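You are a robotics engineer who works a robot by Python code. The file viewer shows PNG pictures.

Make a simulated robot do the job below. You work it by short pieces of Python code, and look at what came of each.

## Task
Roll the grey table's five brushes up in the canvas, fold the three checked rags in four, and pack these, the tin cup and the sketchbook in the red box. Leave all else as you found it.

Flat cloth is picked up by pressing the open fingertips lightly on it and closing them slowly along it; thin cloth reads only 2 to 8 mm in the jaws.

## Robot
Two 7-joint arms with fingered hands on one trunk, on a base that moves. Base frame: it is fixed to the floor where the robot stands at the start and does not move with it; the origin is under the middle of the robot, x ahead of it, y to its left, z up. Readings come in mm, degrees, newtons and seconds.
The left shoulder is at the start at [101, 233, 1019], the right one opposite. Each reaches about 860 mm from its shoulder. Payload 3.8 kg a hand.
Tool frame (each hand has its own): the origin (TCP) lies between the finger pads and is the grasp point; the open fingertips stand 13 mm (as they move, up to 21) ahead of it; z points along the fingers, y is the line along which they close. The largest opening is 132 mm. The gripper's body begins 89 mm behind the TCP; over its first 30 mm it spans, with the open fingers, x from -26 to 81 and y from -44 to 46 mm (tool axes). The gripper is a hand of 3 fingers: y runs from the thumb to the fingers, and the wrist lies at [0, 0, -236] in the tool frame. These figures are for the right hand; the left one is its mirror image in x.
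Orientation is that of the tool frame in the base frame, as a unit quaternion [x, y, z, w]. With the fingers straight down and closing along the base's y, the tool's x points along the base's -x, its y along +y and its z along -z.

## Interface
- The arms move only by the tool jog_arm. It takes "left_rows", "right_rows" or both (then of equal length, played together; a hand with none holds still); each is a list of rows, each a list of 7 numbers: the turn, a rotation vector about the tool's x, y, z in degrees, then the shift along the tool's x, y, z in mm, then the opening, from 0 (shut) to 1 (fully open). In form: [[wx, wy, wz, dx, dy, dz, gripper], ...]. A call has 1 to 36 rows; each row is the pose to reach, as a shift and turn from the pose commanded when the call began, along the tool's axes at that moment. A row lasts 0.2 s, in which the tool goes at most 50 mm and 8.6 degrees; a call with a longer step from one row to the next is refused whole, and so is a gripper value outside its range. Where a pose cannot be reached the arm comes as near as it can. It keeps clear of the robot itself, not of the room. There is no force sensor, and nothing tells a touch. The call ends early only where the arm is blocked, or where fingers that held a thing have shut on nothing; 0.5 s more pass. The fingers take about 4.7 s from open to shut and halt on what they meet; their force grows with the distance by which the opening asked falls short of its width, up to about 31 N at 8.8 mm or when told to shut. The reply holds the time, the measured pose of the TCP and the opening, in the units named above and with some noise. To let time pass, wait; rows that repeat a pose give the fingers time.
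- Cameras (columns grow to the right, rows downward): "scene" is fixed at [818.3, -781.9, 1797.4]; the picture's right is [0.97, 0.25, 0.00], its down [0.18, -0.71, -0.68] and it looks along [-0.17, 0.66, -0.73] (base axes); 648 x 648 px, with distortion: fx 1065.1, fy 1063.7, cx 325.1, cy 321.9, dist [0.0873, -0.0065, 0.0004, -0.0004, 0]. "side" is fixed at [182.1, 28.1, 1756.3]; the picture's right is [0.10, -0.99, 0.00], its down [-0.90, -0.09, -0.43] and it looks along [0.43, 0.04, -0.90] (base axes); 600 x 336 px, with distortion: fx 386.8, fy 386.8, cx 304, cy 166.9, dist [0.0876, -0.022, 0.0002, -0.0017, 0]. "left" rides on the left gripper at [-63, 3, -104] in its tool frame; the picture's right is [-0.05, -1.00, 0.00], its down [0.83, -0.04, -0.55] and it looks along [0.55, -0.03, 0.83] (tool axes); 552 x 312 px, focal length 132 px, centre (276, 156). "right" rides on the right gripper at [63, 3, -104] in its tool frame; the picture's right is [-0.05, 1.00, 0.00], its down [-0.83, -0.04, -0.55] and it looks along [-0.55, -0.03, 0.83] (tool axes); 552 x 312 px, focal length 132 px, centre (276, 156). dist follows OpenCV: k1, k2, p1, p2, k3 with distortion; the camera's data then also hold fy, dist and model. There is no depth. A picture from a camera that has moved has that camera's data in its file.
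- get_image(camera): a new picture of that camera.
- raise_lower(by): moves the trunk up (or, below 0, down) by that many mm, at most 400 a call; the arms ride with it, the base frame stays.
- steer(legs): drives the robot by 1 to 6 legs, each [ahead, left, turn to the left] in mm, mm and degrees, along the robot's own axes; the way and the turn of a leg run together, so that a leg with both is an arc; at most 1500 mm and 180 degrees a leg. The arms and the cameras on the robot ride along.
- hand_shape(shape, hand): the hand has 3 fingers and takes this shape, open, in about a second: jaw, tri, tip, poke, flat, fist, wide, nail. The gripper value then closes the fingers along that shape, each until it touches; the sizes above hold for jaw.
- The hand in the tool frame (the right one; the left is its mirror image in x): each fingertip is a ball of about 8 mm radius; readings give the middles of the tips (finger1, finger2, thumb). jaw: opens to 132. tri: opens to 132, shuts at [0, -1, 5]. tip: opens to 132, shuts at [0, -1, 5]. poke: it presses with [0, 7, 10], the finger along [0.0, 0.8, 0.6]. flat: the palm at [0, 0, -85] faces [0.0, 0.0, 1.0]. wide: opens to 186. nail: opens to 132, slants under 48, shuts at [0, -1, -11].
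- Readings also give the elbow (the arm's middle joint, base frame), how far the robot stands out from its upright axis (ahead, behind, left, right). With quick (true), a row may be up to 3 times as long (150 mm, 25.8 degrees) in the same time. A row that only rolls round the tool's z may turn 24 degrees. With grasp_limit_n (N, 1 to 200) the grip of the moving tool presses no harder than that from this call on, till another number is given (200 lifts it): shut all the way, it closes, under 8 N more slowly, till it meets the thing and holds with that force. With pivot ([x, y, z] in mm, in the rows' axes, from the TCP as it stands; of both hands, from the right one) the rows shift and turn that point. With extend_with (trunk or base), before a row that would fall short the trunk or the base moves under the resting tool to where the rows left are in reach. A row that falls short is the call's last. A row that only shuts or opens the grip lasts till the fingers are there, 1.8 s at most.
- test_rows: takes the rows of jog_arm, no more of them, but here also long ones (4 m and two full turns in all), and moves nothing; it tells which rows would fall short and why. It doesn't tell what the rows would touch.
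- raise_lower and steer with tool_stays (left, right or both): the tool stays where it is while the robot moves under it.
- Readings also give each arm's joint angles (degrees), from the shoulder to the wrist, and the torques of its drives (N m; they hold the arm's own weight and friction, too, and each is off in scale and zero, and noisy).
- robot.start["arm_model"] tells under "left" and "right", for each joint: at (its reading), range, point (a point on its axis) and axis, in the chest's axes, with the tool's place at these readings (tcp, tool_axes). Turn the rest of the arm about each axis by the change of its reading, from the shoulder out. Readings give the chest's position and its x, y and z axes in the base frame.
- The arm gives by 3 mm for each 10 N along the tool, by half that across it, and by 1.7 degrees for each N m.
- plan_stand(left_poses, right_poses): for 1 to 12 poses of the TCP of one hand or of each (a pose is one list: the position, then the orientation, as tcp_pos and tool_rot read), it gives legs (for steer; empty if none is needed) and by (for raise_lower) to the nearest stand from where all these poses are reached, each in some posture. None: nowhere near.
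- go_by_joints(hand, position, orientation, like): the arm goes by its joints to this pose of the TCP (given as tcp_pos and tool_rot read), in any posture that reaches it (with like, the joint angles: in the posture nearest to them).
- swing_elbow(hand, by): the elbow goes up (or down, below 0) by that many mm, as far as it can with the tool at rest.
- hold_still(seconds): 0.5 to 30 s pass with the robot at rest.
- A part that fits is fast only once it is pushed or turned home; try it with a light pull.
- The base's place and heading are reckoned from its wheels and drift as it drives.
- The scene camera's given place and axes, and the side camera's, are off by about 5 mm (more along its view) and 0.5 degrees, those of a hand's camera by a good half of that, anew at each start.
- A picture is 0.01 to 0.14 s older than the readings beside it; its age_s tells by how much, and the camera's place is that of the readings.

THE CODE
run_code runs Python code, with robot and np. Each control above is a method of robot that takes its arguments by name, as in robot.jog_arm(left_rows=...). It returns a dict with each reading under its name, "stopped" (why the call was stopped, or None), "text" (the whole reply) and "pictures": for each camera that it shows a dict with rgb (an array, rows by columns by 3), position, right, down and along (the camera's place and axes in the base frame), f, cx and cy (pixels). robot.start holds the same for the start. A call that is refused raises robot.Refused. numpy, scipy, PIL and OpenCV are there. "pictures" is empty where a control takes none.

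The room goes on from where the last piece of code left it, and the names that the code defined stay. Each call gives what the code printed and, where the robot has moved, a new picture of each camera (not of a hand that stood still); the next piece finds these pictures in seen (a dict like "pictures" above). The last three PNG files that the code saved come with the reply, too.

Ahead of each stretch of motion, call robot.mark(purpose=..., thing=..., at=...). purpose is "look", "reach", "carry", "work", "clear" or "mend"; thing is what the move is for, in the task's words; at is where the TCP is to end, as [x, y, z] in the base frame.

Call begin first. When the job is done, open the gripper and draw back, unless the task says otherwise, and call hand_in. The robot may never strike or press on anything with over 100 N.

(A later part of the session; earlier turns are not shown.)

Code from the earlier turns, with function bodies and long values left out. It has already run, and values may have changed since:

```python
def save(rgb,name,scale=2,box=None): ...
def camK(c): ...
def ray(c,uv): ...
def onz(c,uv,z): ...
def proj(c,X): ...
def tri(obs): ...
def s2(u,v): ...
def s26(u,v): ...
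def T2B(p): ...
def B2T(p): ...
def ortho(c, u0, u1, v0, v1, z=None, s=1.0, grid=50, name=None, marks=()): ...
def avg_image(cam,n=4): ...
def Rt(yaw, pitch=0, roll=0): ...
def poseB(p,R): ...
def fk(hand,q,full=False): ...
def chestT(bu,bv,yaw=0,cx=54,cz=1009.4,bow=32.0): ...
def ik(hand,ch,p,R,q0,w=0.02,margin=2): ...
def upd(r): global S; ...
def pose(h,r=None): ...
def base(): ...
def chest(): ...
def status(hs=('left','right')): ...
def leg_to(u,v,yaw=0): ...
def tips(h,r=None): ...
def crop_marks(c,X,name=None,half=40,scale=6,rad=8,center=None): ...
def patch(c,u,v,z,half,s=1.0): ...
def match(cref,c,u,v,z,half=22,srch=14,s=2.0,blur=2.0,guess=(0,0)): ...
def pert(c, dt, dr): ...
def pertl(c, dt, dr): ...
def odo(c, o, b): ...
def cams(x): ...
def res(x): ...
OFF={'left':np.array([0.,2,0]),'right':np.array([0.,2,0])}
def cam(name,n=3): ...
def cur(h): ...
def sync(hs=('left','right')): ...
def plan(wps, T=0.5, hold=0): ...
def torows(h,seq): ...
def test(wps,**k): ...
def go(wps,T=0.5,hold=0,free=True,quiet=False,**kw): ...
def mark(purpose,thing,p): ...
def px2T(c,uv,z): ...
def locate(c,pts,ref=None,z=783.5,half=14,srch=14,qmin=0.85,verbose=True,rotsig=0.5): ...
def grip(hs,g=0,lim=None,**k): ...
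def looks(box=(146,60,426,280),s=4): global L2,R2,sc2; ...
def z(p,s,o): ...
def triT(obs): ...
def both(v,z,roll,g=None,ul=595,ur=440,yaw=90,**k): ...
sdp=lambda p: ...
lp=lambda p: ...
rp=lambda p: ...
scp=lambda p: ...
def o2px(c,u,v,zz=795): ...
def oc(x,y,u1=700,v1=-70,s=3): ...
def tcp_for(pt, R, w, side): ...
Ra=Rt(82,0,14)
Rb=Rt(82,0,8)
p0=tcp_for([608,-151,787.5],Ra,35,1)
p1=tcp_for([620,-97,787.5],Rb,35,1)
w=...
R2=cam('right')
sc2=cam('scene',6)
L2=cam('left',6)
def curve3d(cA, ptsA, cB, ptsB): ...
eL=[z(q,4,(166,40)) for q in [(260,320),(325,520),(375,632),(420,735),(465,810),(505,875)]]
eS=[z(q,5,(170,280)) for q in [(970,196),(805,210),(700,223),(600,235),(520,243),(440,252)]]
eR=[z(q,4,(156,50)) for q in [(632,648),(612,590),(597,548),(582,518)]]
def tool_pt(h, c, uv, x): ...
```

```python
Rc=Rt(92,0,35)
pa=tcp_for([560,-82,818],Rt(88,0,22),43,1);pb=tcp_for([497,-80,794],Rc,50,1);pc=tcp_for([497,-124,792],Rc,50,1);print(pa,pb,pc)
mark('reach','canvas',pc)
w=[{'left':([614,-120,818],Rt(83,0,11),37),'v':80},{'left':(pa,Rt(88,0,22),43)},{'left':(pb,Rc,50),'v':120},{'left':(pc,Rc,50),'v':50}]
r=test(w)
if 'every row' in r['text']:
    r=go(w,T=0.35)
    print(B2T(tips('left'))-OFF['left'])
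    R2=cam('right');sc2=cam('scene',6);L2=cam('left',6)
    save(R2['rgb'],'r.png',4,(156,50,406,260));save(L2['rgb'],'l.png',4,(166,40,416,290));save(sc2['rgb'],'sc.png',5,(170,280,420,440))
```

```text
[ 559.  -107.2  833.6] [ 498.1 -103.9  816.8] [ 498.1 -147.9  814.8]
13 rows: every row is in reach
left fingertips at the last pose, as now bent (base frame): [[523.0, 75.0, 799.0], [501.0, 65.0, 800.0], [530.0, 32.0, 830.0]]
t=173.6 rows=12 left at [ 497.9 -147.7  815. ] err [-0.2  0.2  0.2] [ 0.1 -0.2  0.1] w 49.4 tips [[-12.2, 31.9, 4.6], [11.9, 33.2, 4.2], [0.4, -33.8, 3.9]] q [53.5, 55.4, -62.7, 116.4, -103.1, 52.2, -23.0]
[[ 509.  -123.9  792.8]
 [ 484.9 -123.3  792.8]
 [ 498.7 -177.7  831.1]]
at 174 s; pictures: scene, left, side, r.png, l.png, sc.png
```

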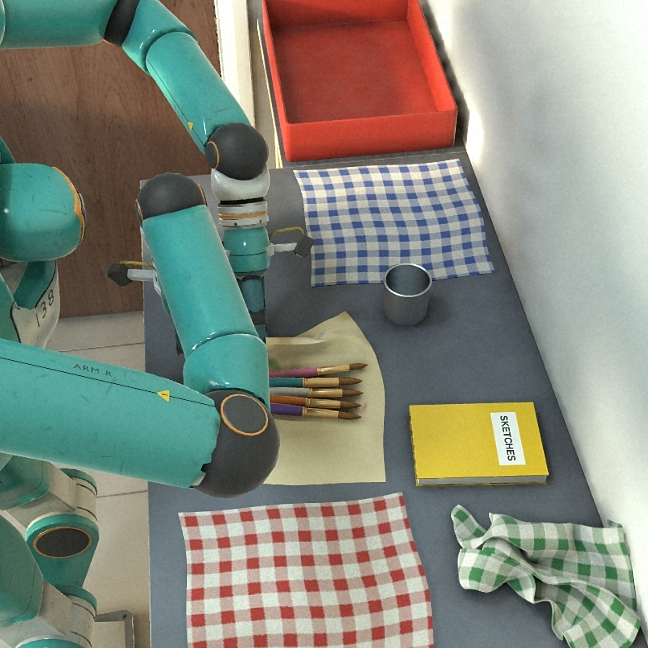

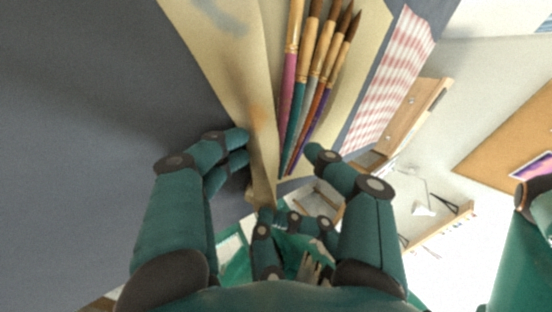

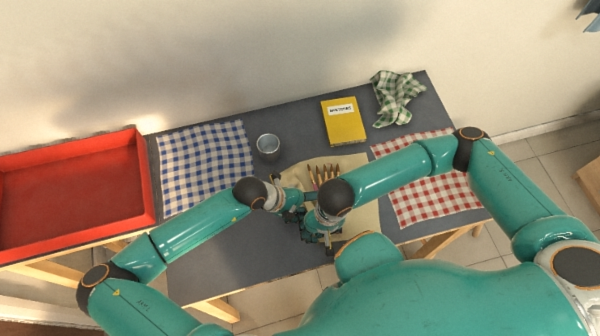

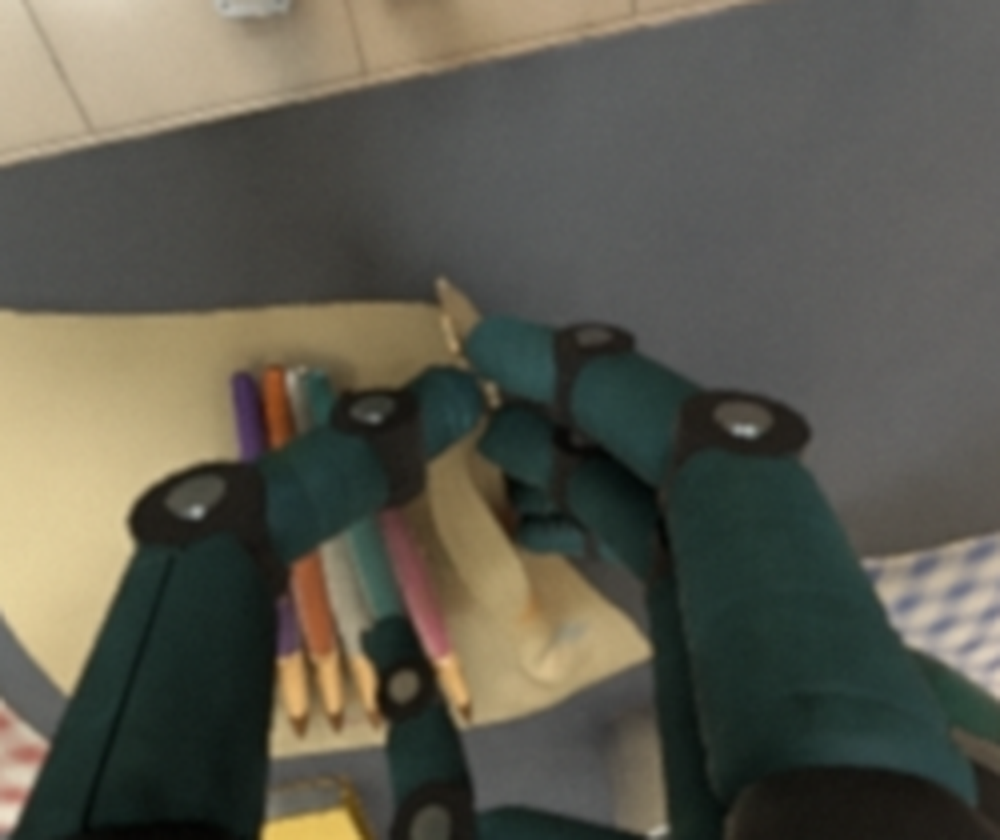

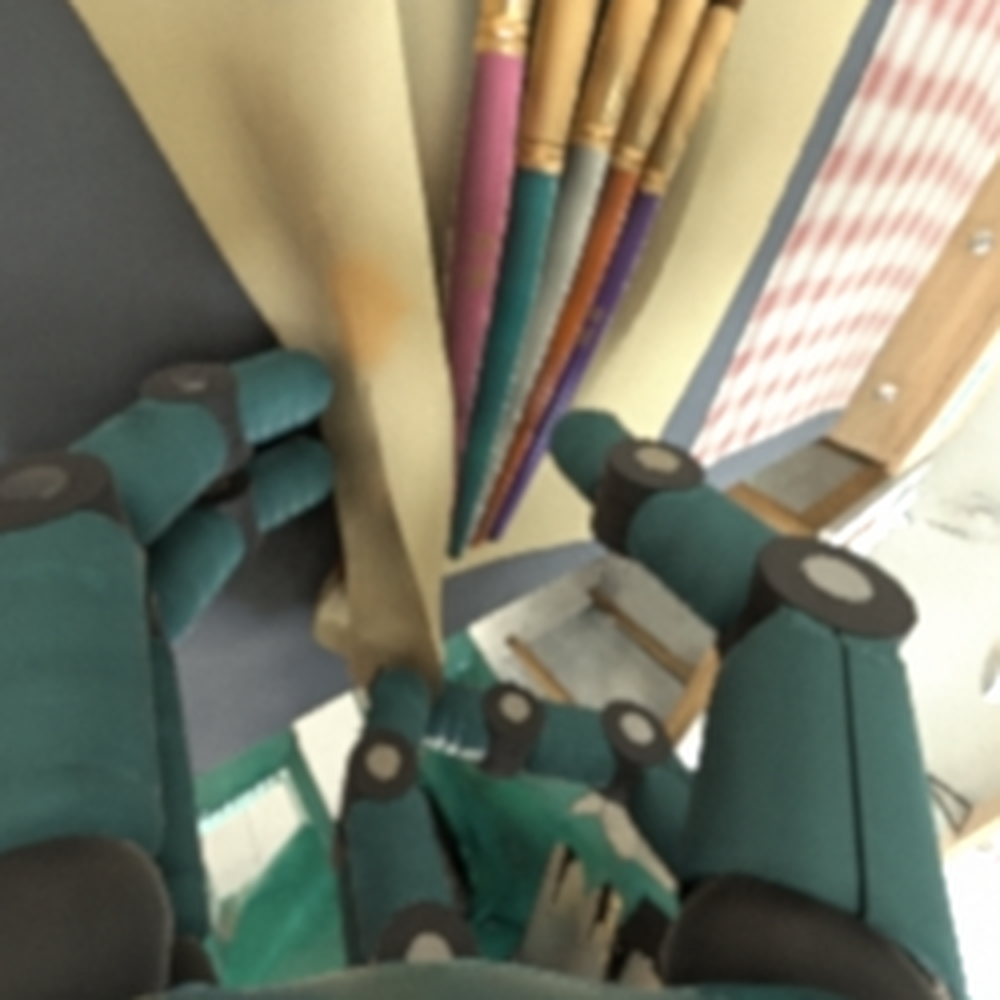

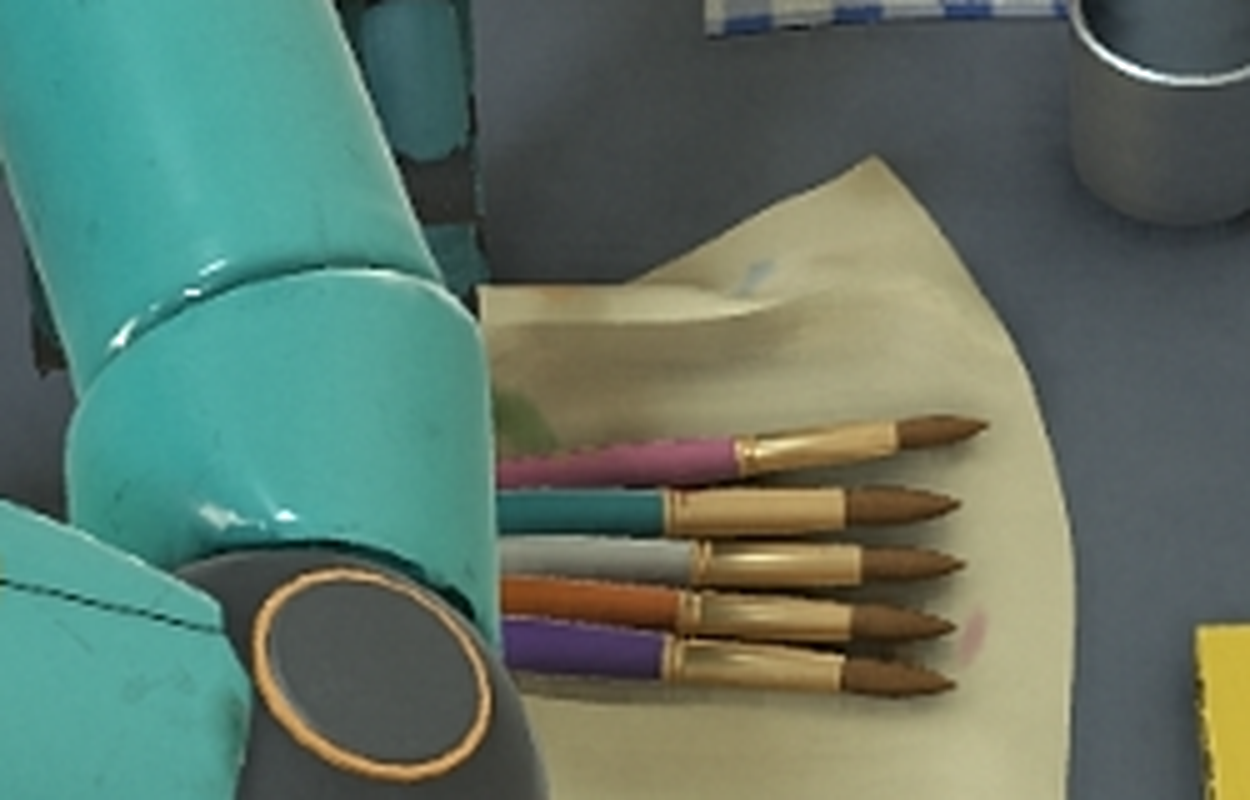

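```python
pb=tcp_for([482,-102,791.5],Rc,50,1)
mark('work','canvas',[419,-146,846])
w=[{'right':([419,-141,839],Rt(84,0,-25),None),'left':(tcp_for([494,-104,792],Rc,50,1),Rc,50)},{'right':([419,-146,846],Rt(86,0,-55),None),'left':(pb,Rc,50)}]
r=test(w)
if 'every row' in r['text']:
    r=go(w,T=0.35)
    print(B2T(tips('left'))-OFF['left'])
    R2=cam('right');sc2=cam('scene',6);L2=cam('left',6)
    save(R2['rgb'],'r.png',4,(156,50,406,260));save(L2['rgb'],'l.png',4,(166,40,416,290));save(sc2['rgb'],'sc.png',5,(170,280,420,440))
```

```text
8 rows: every row is in reach
left fingertips at the last pose, as now bent (base frame): [[498.0, 95.0, 795.0], [476.0, 86.0, 795.0], [510.0, 41.0, 834.0]]
right fingertips at the last pose, as now bent (base frame): [[430.0, 27.0, 850.0], [452.0, 35.0, 849.0], [444.0, 21.0, 840.0]]
t=175.6 rows=8 left at [ 483.5 -126.4  814.2] err [ 0.3 -0.5 -0.1] [ 0.1 -0.2  0.1] w 49.4 tips [[-12.2, 31.9, 4.6], [11.9, 33.2, 4.2], [0.4, -33.8, 3.9]] q [50.9, 59.5, -62.1, 119.7, -102.7, 51.0, -24.3]
t=175.6 rows=8 right at [ 419.5 -146.1  845.9] err [ 0.5 -0.1 -0.1] [ 0.1 -0.3  0.1] w 4.9 tips [[12.3, 6.8, 3.5], [-12.1, 6.8, 3.9], [-0.5, -6.4, 0.7]] q [44.8, 47.1, -64.3, 124.8, 64.5, -37.6, -13.6]
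[[ 494.5 -102.5  792. ]
 [ 470.4 -101.9  792. ]
 [ 484.2 -156.3  830.3]]
at 176 s; pictures: scene, right, left, side, r.png, l.png, sc.png
```

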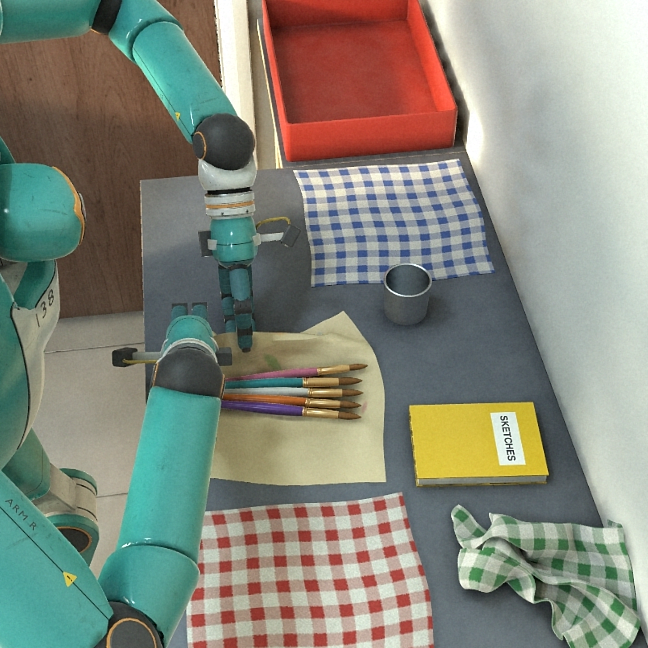

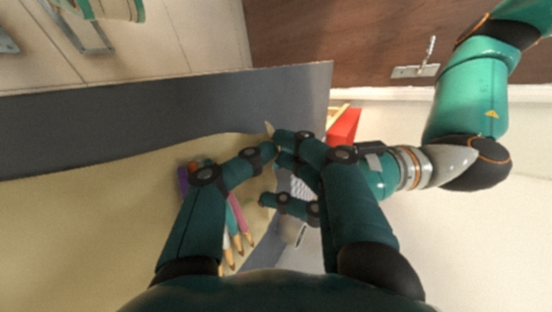

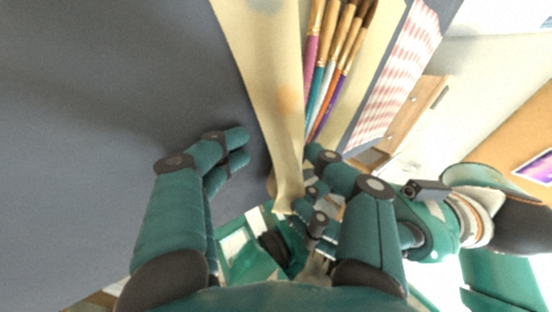

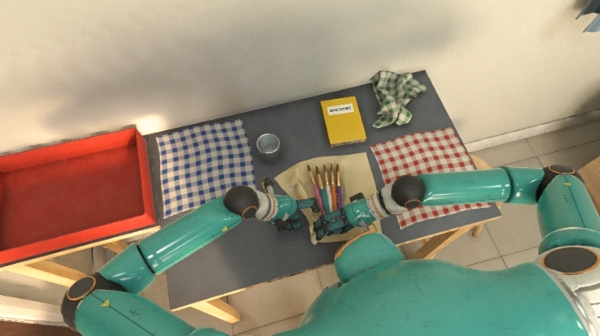

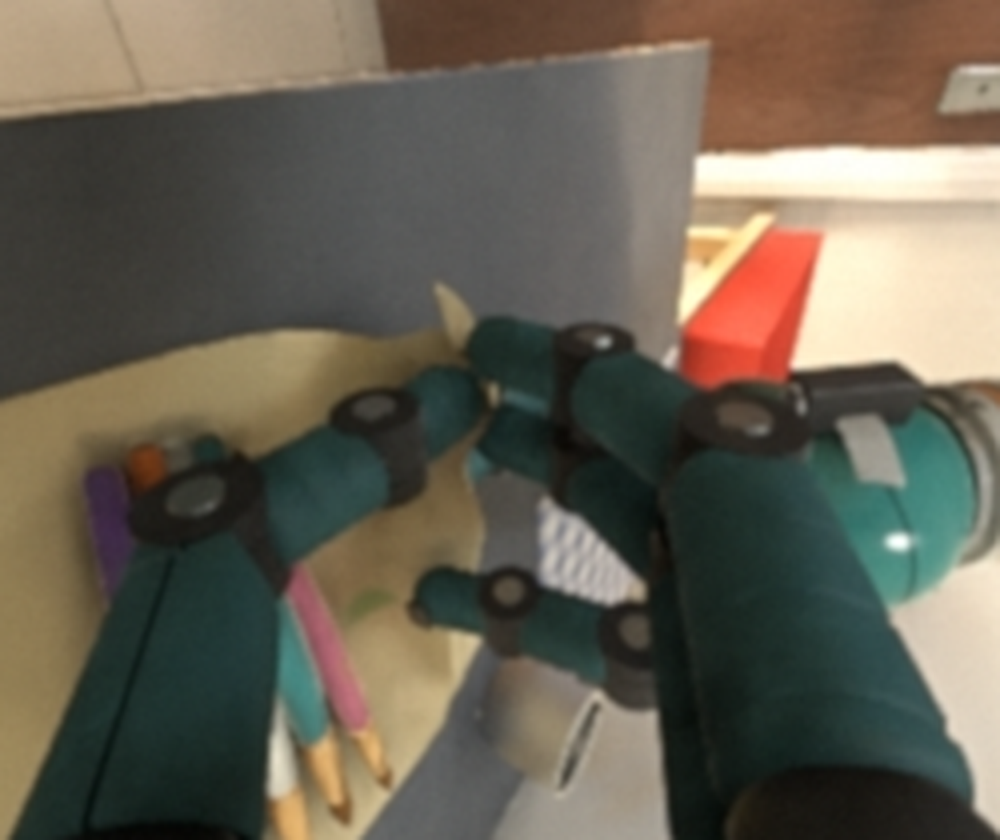

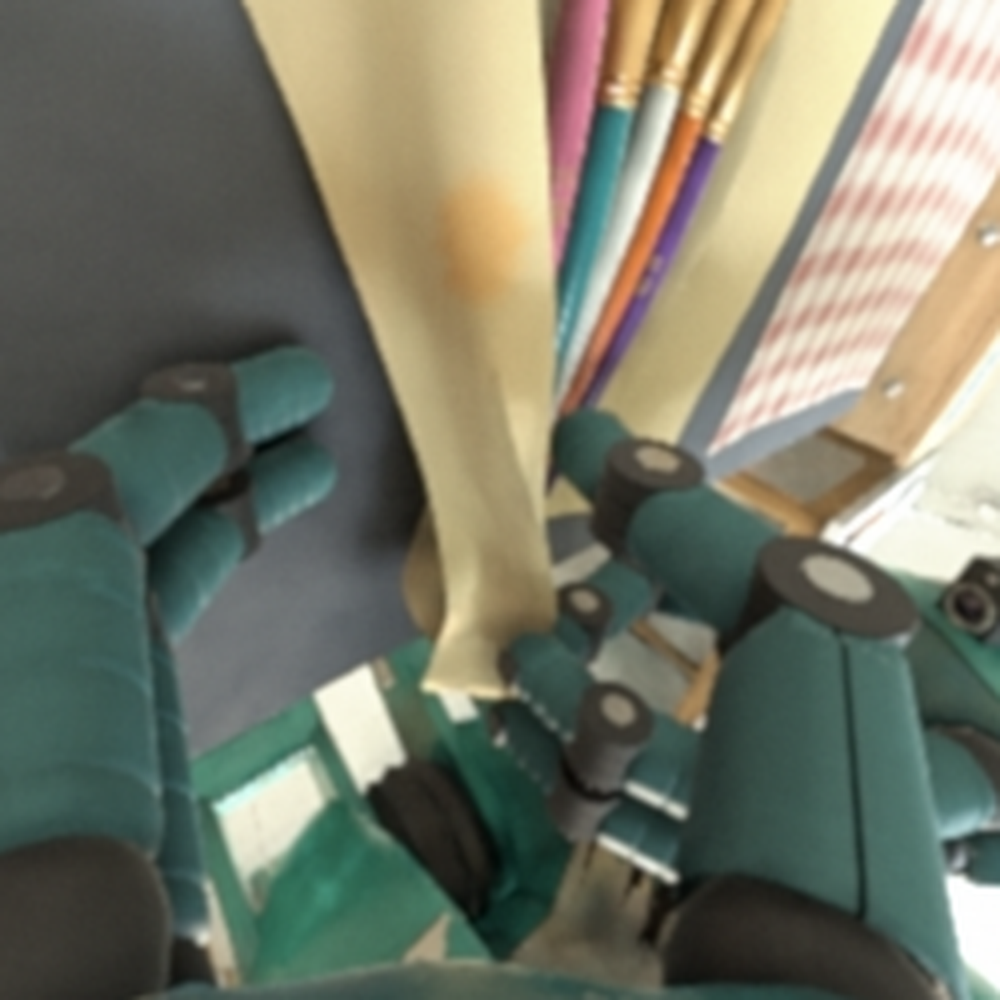

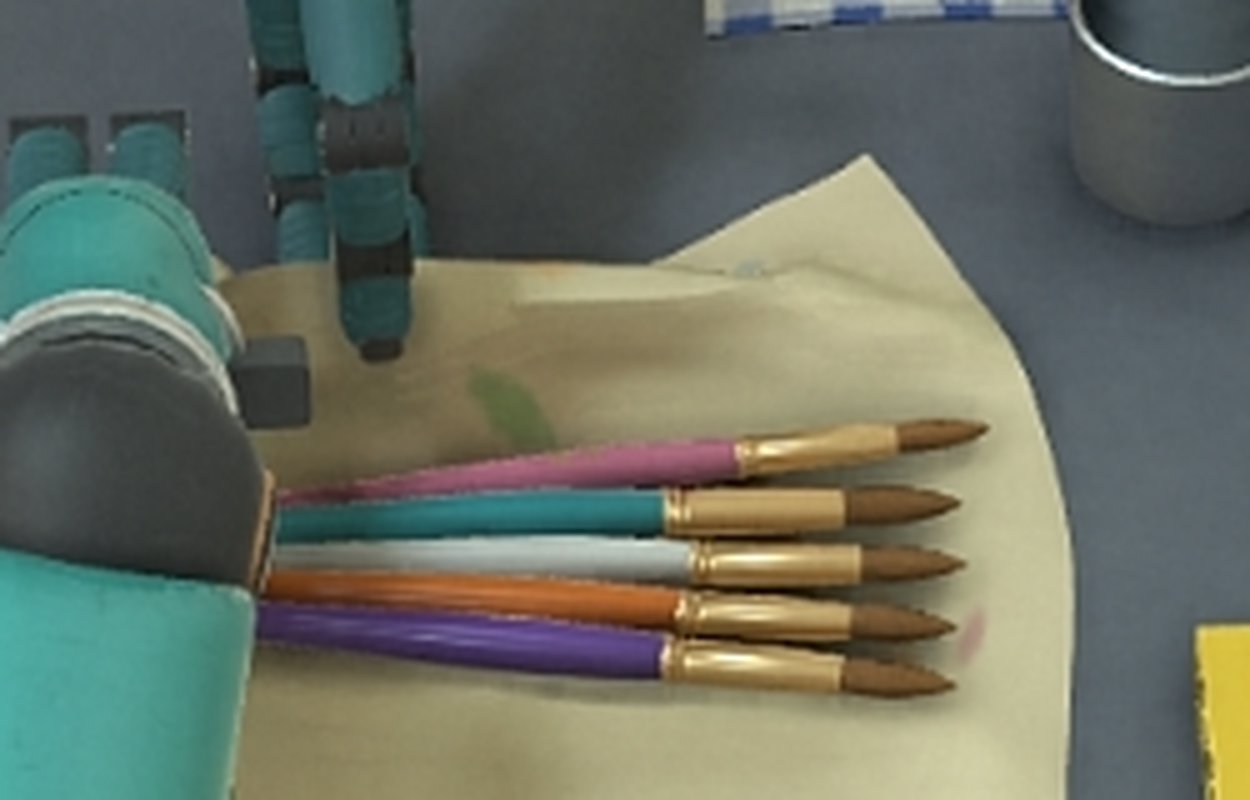

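```python
print(triT([(L2,z((422,688),4,(166,40))),(R2,z((437,283),4,(156,50)))]))
for q in [(245,0),(300,150),(350,290),(400,430),(428,500),(447,600)]:
    print(q,[px2T(L2,z(q,4,(166,40)),zz).round(0) for zz in (784,800,815,830)])
for q in [(650,262),(750,215),(865,155)]: print(px2T(sc2,z(q,5,(170,280)),784).round(1))
sd2=cam('side',8);save(sd2['rgb'],'sd.png',10,(265,145,375,255))
```

```text
(array([ 400.9, -124.7,  821. ]), [1.7, 1.7])
(245, 0) [array([ 557., -101.,  784.]), array([556., -95., 800.]), array([554., -90., 815.]), array([552., -85., 830.])]
(300, 150) [array([ 537., -109.,  784.]), array([ 538., -102.,  800.]), array([539., -96., 815.]), array([540., -90., 830.])]
(350, 290) [array([ 509., -119.,  784.]), array([ 514., -111.,  800.]), array([ 519., -104.,  815.]), array([524., -96., 830.])]
(400, 430) [array([ 468., -135.,  784.]), array([ 479., -125.,  800.]), array([ 489., -115.,  815.]), array([ 499., -106.,  830.])]
(428, 500) [array([ 437., -148.,  784.]), array([ 453., -136.,  800.]), array([ 467., -124.,  815.]), array([ 481., -113.,  830.])]
(447, 600) [array([ 380., -162.,  784.]), array([ 404., -148.,  800.]), array([ 426., -135.,  815.]), array([ 448., -122.,  830.])]
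[ 555.4 -104.9  784. ]
[583.2 -92.1 784. ]
[616.  -74.9 784. ]
at 176 s; pictures: sd.png
```

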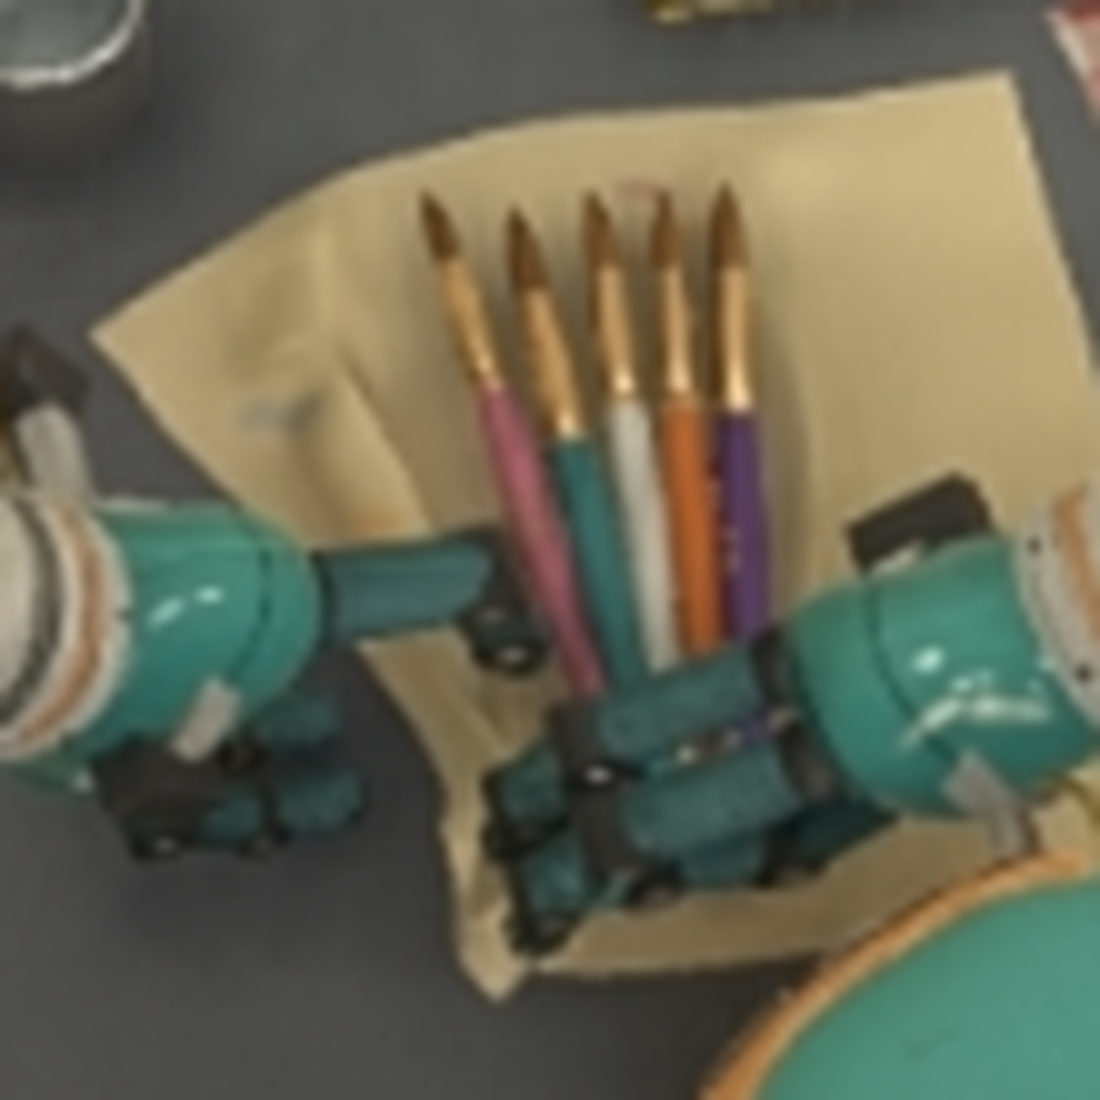

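```python
eL=[z(q,4,(166,40)) for q in [(245,0),(300,150),(350,290),(400,430),(428,500),(447,600),(422,688)]]
eD=[z(q,10,(265,145)) for q in [(225,490),(358,648),(410,715),(438,780),(450,870),(462,965),(497,1000)]]
print(curve3d(sd2,eD,L2,eL).round(1))
print(px2T(sd2,z((90,333),10,(265,145)),784), proj(sd2,tips('left')-T2B(OFF['left'])), [z(q,10,(265,145)) for q in [(315,722),(335,800)]])
```

```text
[[ 558.4 -100.2  795.5    6.4]
 [ 512.8 -124.   775.     2.3]
 [ 491.1 -132.2  775.     2. ]
 [ 467.3 -132.9  790.5    0. ]
 [ 434.4 -126.2  824.     0. ]
 [ 410.7 -122.3  824.5    0.1]
 [ 401.8 -128.8  817.5    0.1]]
[618. -77. 784.] [[294.2 215.8]
 [296.5 224.5]
 [315.5 209.1]] [(296.05, 216.75), (298.05, 224.55)]
at 176 s; pictures: none, as the robot has not moved
```

```python
mark('work','canvas',[421,-150,872])
w=[{'right':([421,-150,872],Rt(86,0,-55),None),'v':50}]
r=go(w,T=0.3)
R2=cam('right');sc2=cam('scene',6);L2=cam('left',6);sd2=cam('side',8)
save(L2['rgb'],'l.png',4,(166,40,416,290));save(sc2['rgb'],'sc.png',5,(170,280,420,440));save(sd2['rgb'],'sd.png',10,(265,145,375,255))
```

```text
t=176.7 rows=4 right at [ 421.3 -150.3  872.1] err [ 0.3 -0.3  0.1] [-0.   0.2  0.1] w 4.9 tips [[12.3, 6.8, 3.5], [-12.1, 6.8, 3.9], [-0.5, -6.4, 0.7]] q [46.8, 48.9, -62.3, 127.7, 66.9, -39.5, -11.2]
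at 177 s; pictures: scene, right, side, l.png, sc.png, sd.png
```

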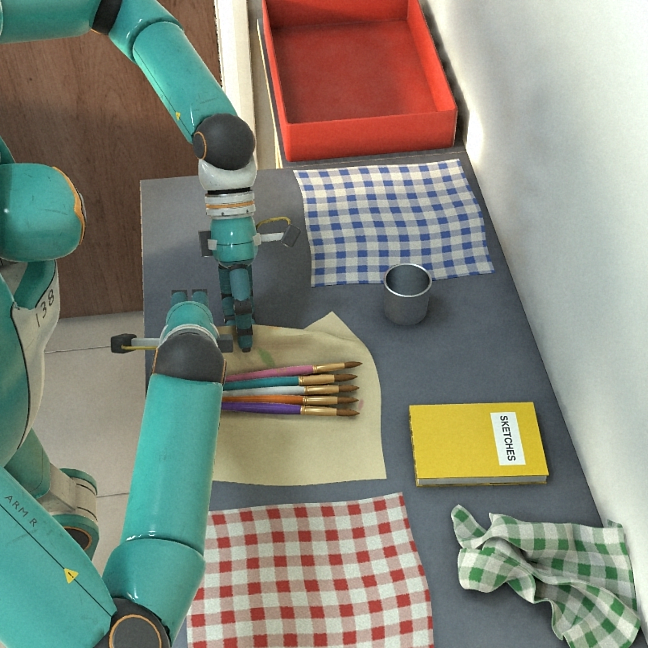

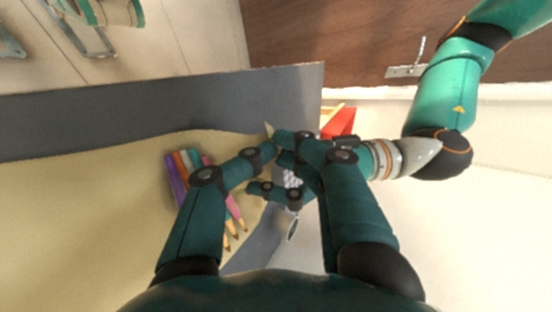

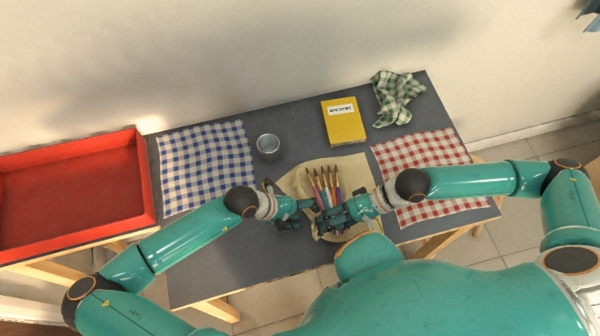

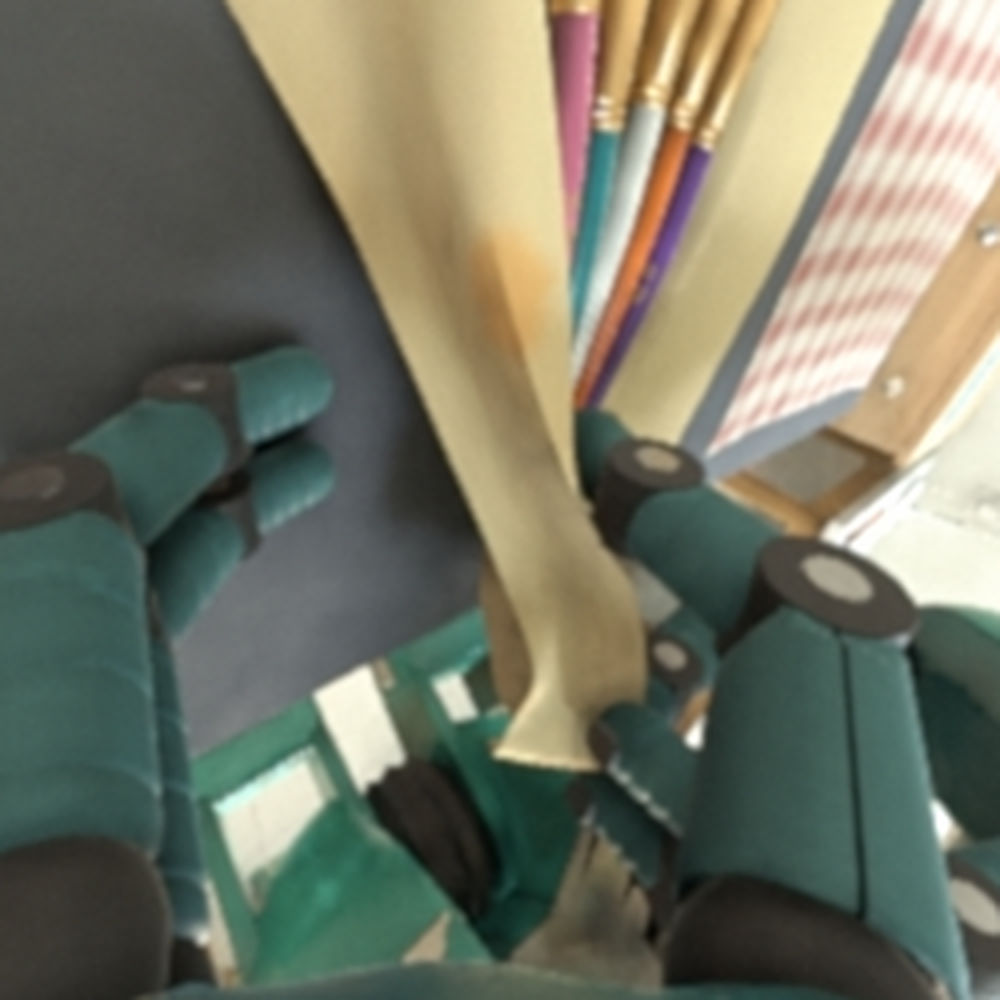

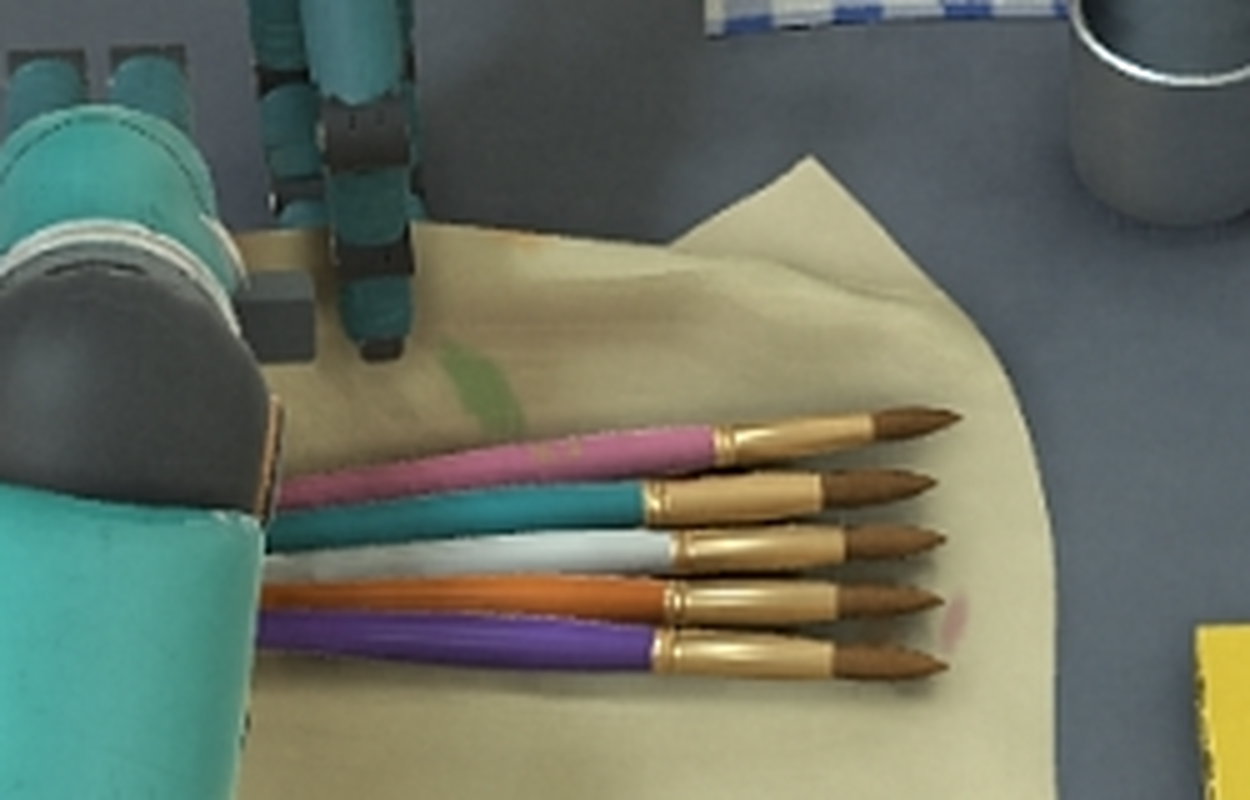

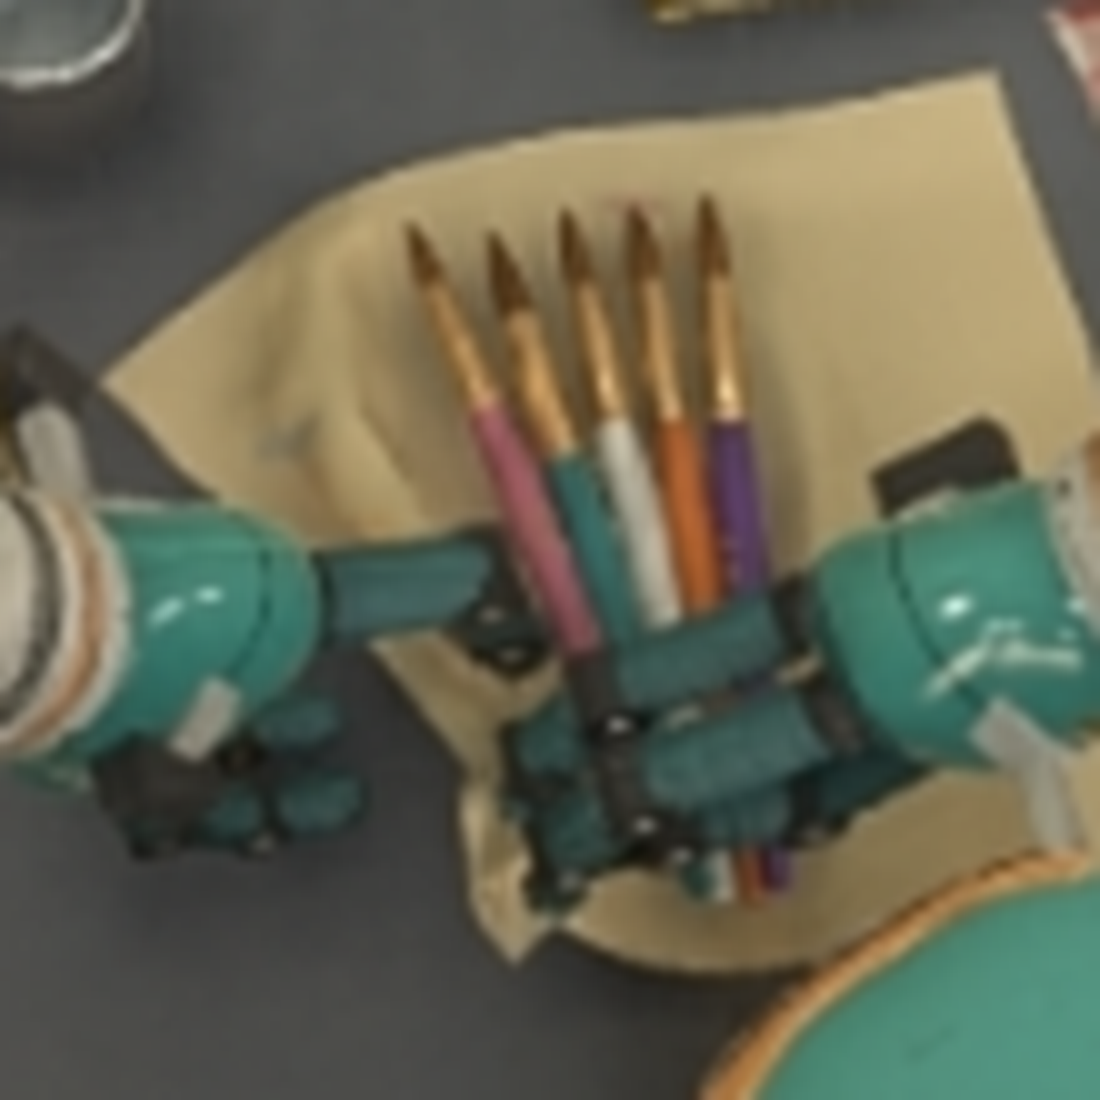

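```python
eL=[z(q,4,(166,40)) for q in [(225,0),(290,110),(350,235),(410,375),(480,540),(530,650),(535,680),(497,752)]]
eD=[np.array(z(q,10,(265,145)))-[1.6,0.3] for q in [(215,495),(370,648),(420,705),(462,762),(460,830),(475,905),(515,965)]]
print(curve3d(sd2,eD,L2,eL).round(1))
for q in [(290,110),(350,235),(410,375),(480,540),(530,650)]:
    print(q,[px2T(L2,z(q,4,(166,40)),zz).round(0) for zz in (784,800,815,830)])
```

```text
[[ 555.8  -92.8  805.5    3.9]
 [ 506.  -121.3  798.5    0. ]
 [ 485.6 -129.   804.     0. ]
 [ 463.3 -133.7  819.5    0. ]
 [ 436.2 -124.9  856.     0.1]
 [ 418.  -123.4  854.5    0. ]
 [ 402.7 -128.8  850.     0.5]]
(290, 110) [array([ 543., -108.,  784.]), array([ 543., -101.,  800.]), array([543., -95., 815.]), array([544., -89., 830.])]
(350, 235) [array([ 521., -120.,  784.]), array([ 524., -112.,  800.]), array([ 528., -104.,  815.]), array([531., -97., 830.])]
(410, 375) [array([ 485., -138.,  784.]), array([ 493., -127.,  800.]), array([ 501., -117.,  815.]), array([ 509., -107.,  830.])]
(480, 540) [array([ 407., -175.,  784.]), array([ 427., -159.,  800.]), array([ 445., -144.,  815.]), array([ 464., -129.,  830.])]
(530, 650) [array([ 303., -228.,  784.]), array([ 337., -205.,  800.]), array([ 370., -183.,  815.]), array([ 402., -161.,  830.])]
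at 177 s; pictures: none, as the robot has not moved
```

```python
pc=tcp_for([474,-145,791.5],Rc,50,1);pd=tcp_for([478,-147,812],Rc,50,1)
mark('reach','canvas',pd)
w=[{'left':(tcp_for([474,-115,791.5],Rc,50,1),Rc,50),'v':60},{'left':(pc,Rc,50),'v':50},{'left':(pd,Rc,50),'v':50}]
r=test(w)
if 'every row' in r['text']:
    r=go(w,T=0.25)
    print(B2T(tips('left'))-OFF['left'])
    R2=cam('right');sc2=cam('scene',6);L2=cam('left',6);sd2=cam('side',8)
    save(L2['rgb'],'l.png',4,(166,40,416,290));save(sc2['rgb'],'sc.png',5,(170,280,420,440));save(sd2['rgb'],'sd.png',10,(265,145,375,255))
```

```text
9 rows: every row is in reach
left fingertips at the last pose, as now bent (base frame): [[512.0, 51.0, 815.0], [489.0, 43.0, 815.0], [523.0, -2.0, 854.0]]
t=178.6 rows=8 left at [ 478.6 -171.2  834.6] err [-0.5 -0.3 -0.2] [0.1 0.3 0.1] w 49.4 tips [[-12.2, 31.9, 4.6], [11.9, 33.2, 4.2], [0.4, -33.8, 3.9]] q [54.8, 53.1, -62.0, 120.9, -106.8, 55.5, -15.1]
[[ 489.5 -147.3  812.3]
 [ 465.4 -146.8  812.5]
 [ 479.5 -201.2  850.7]]
at 179 s; pictures: scene, left, side, l.png, sc.png, sd.png
```

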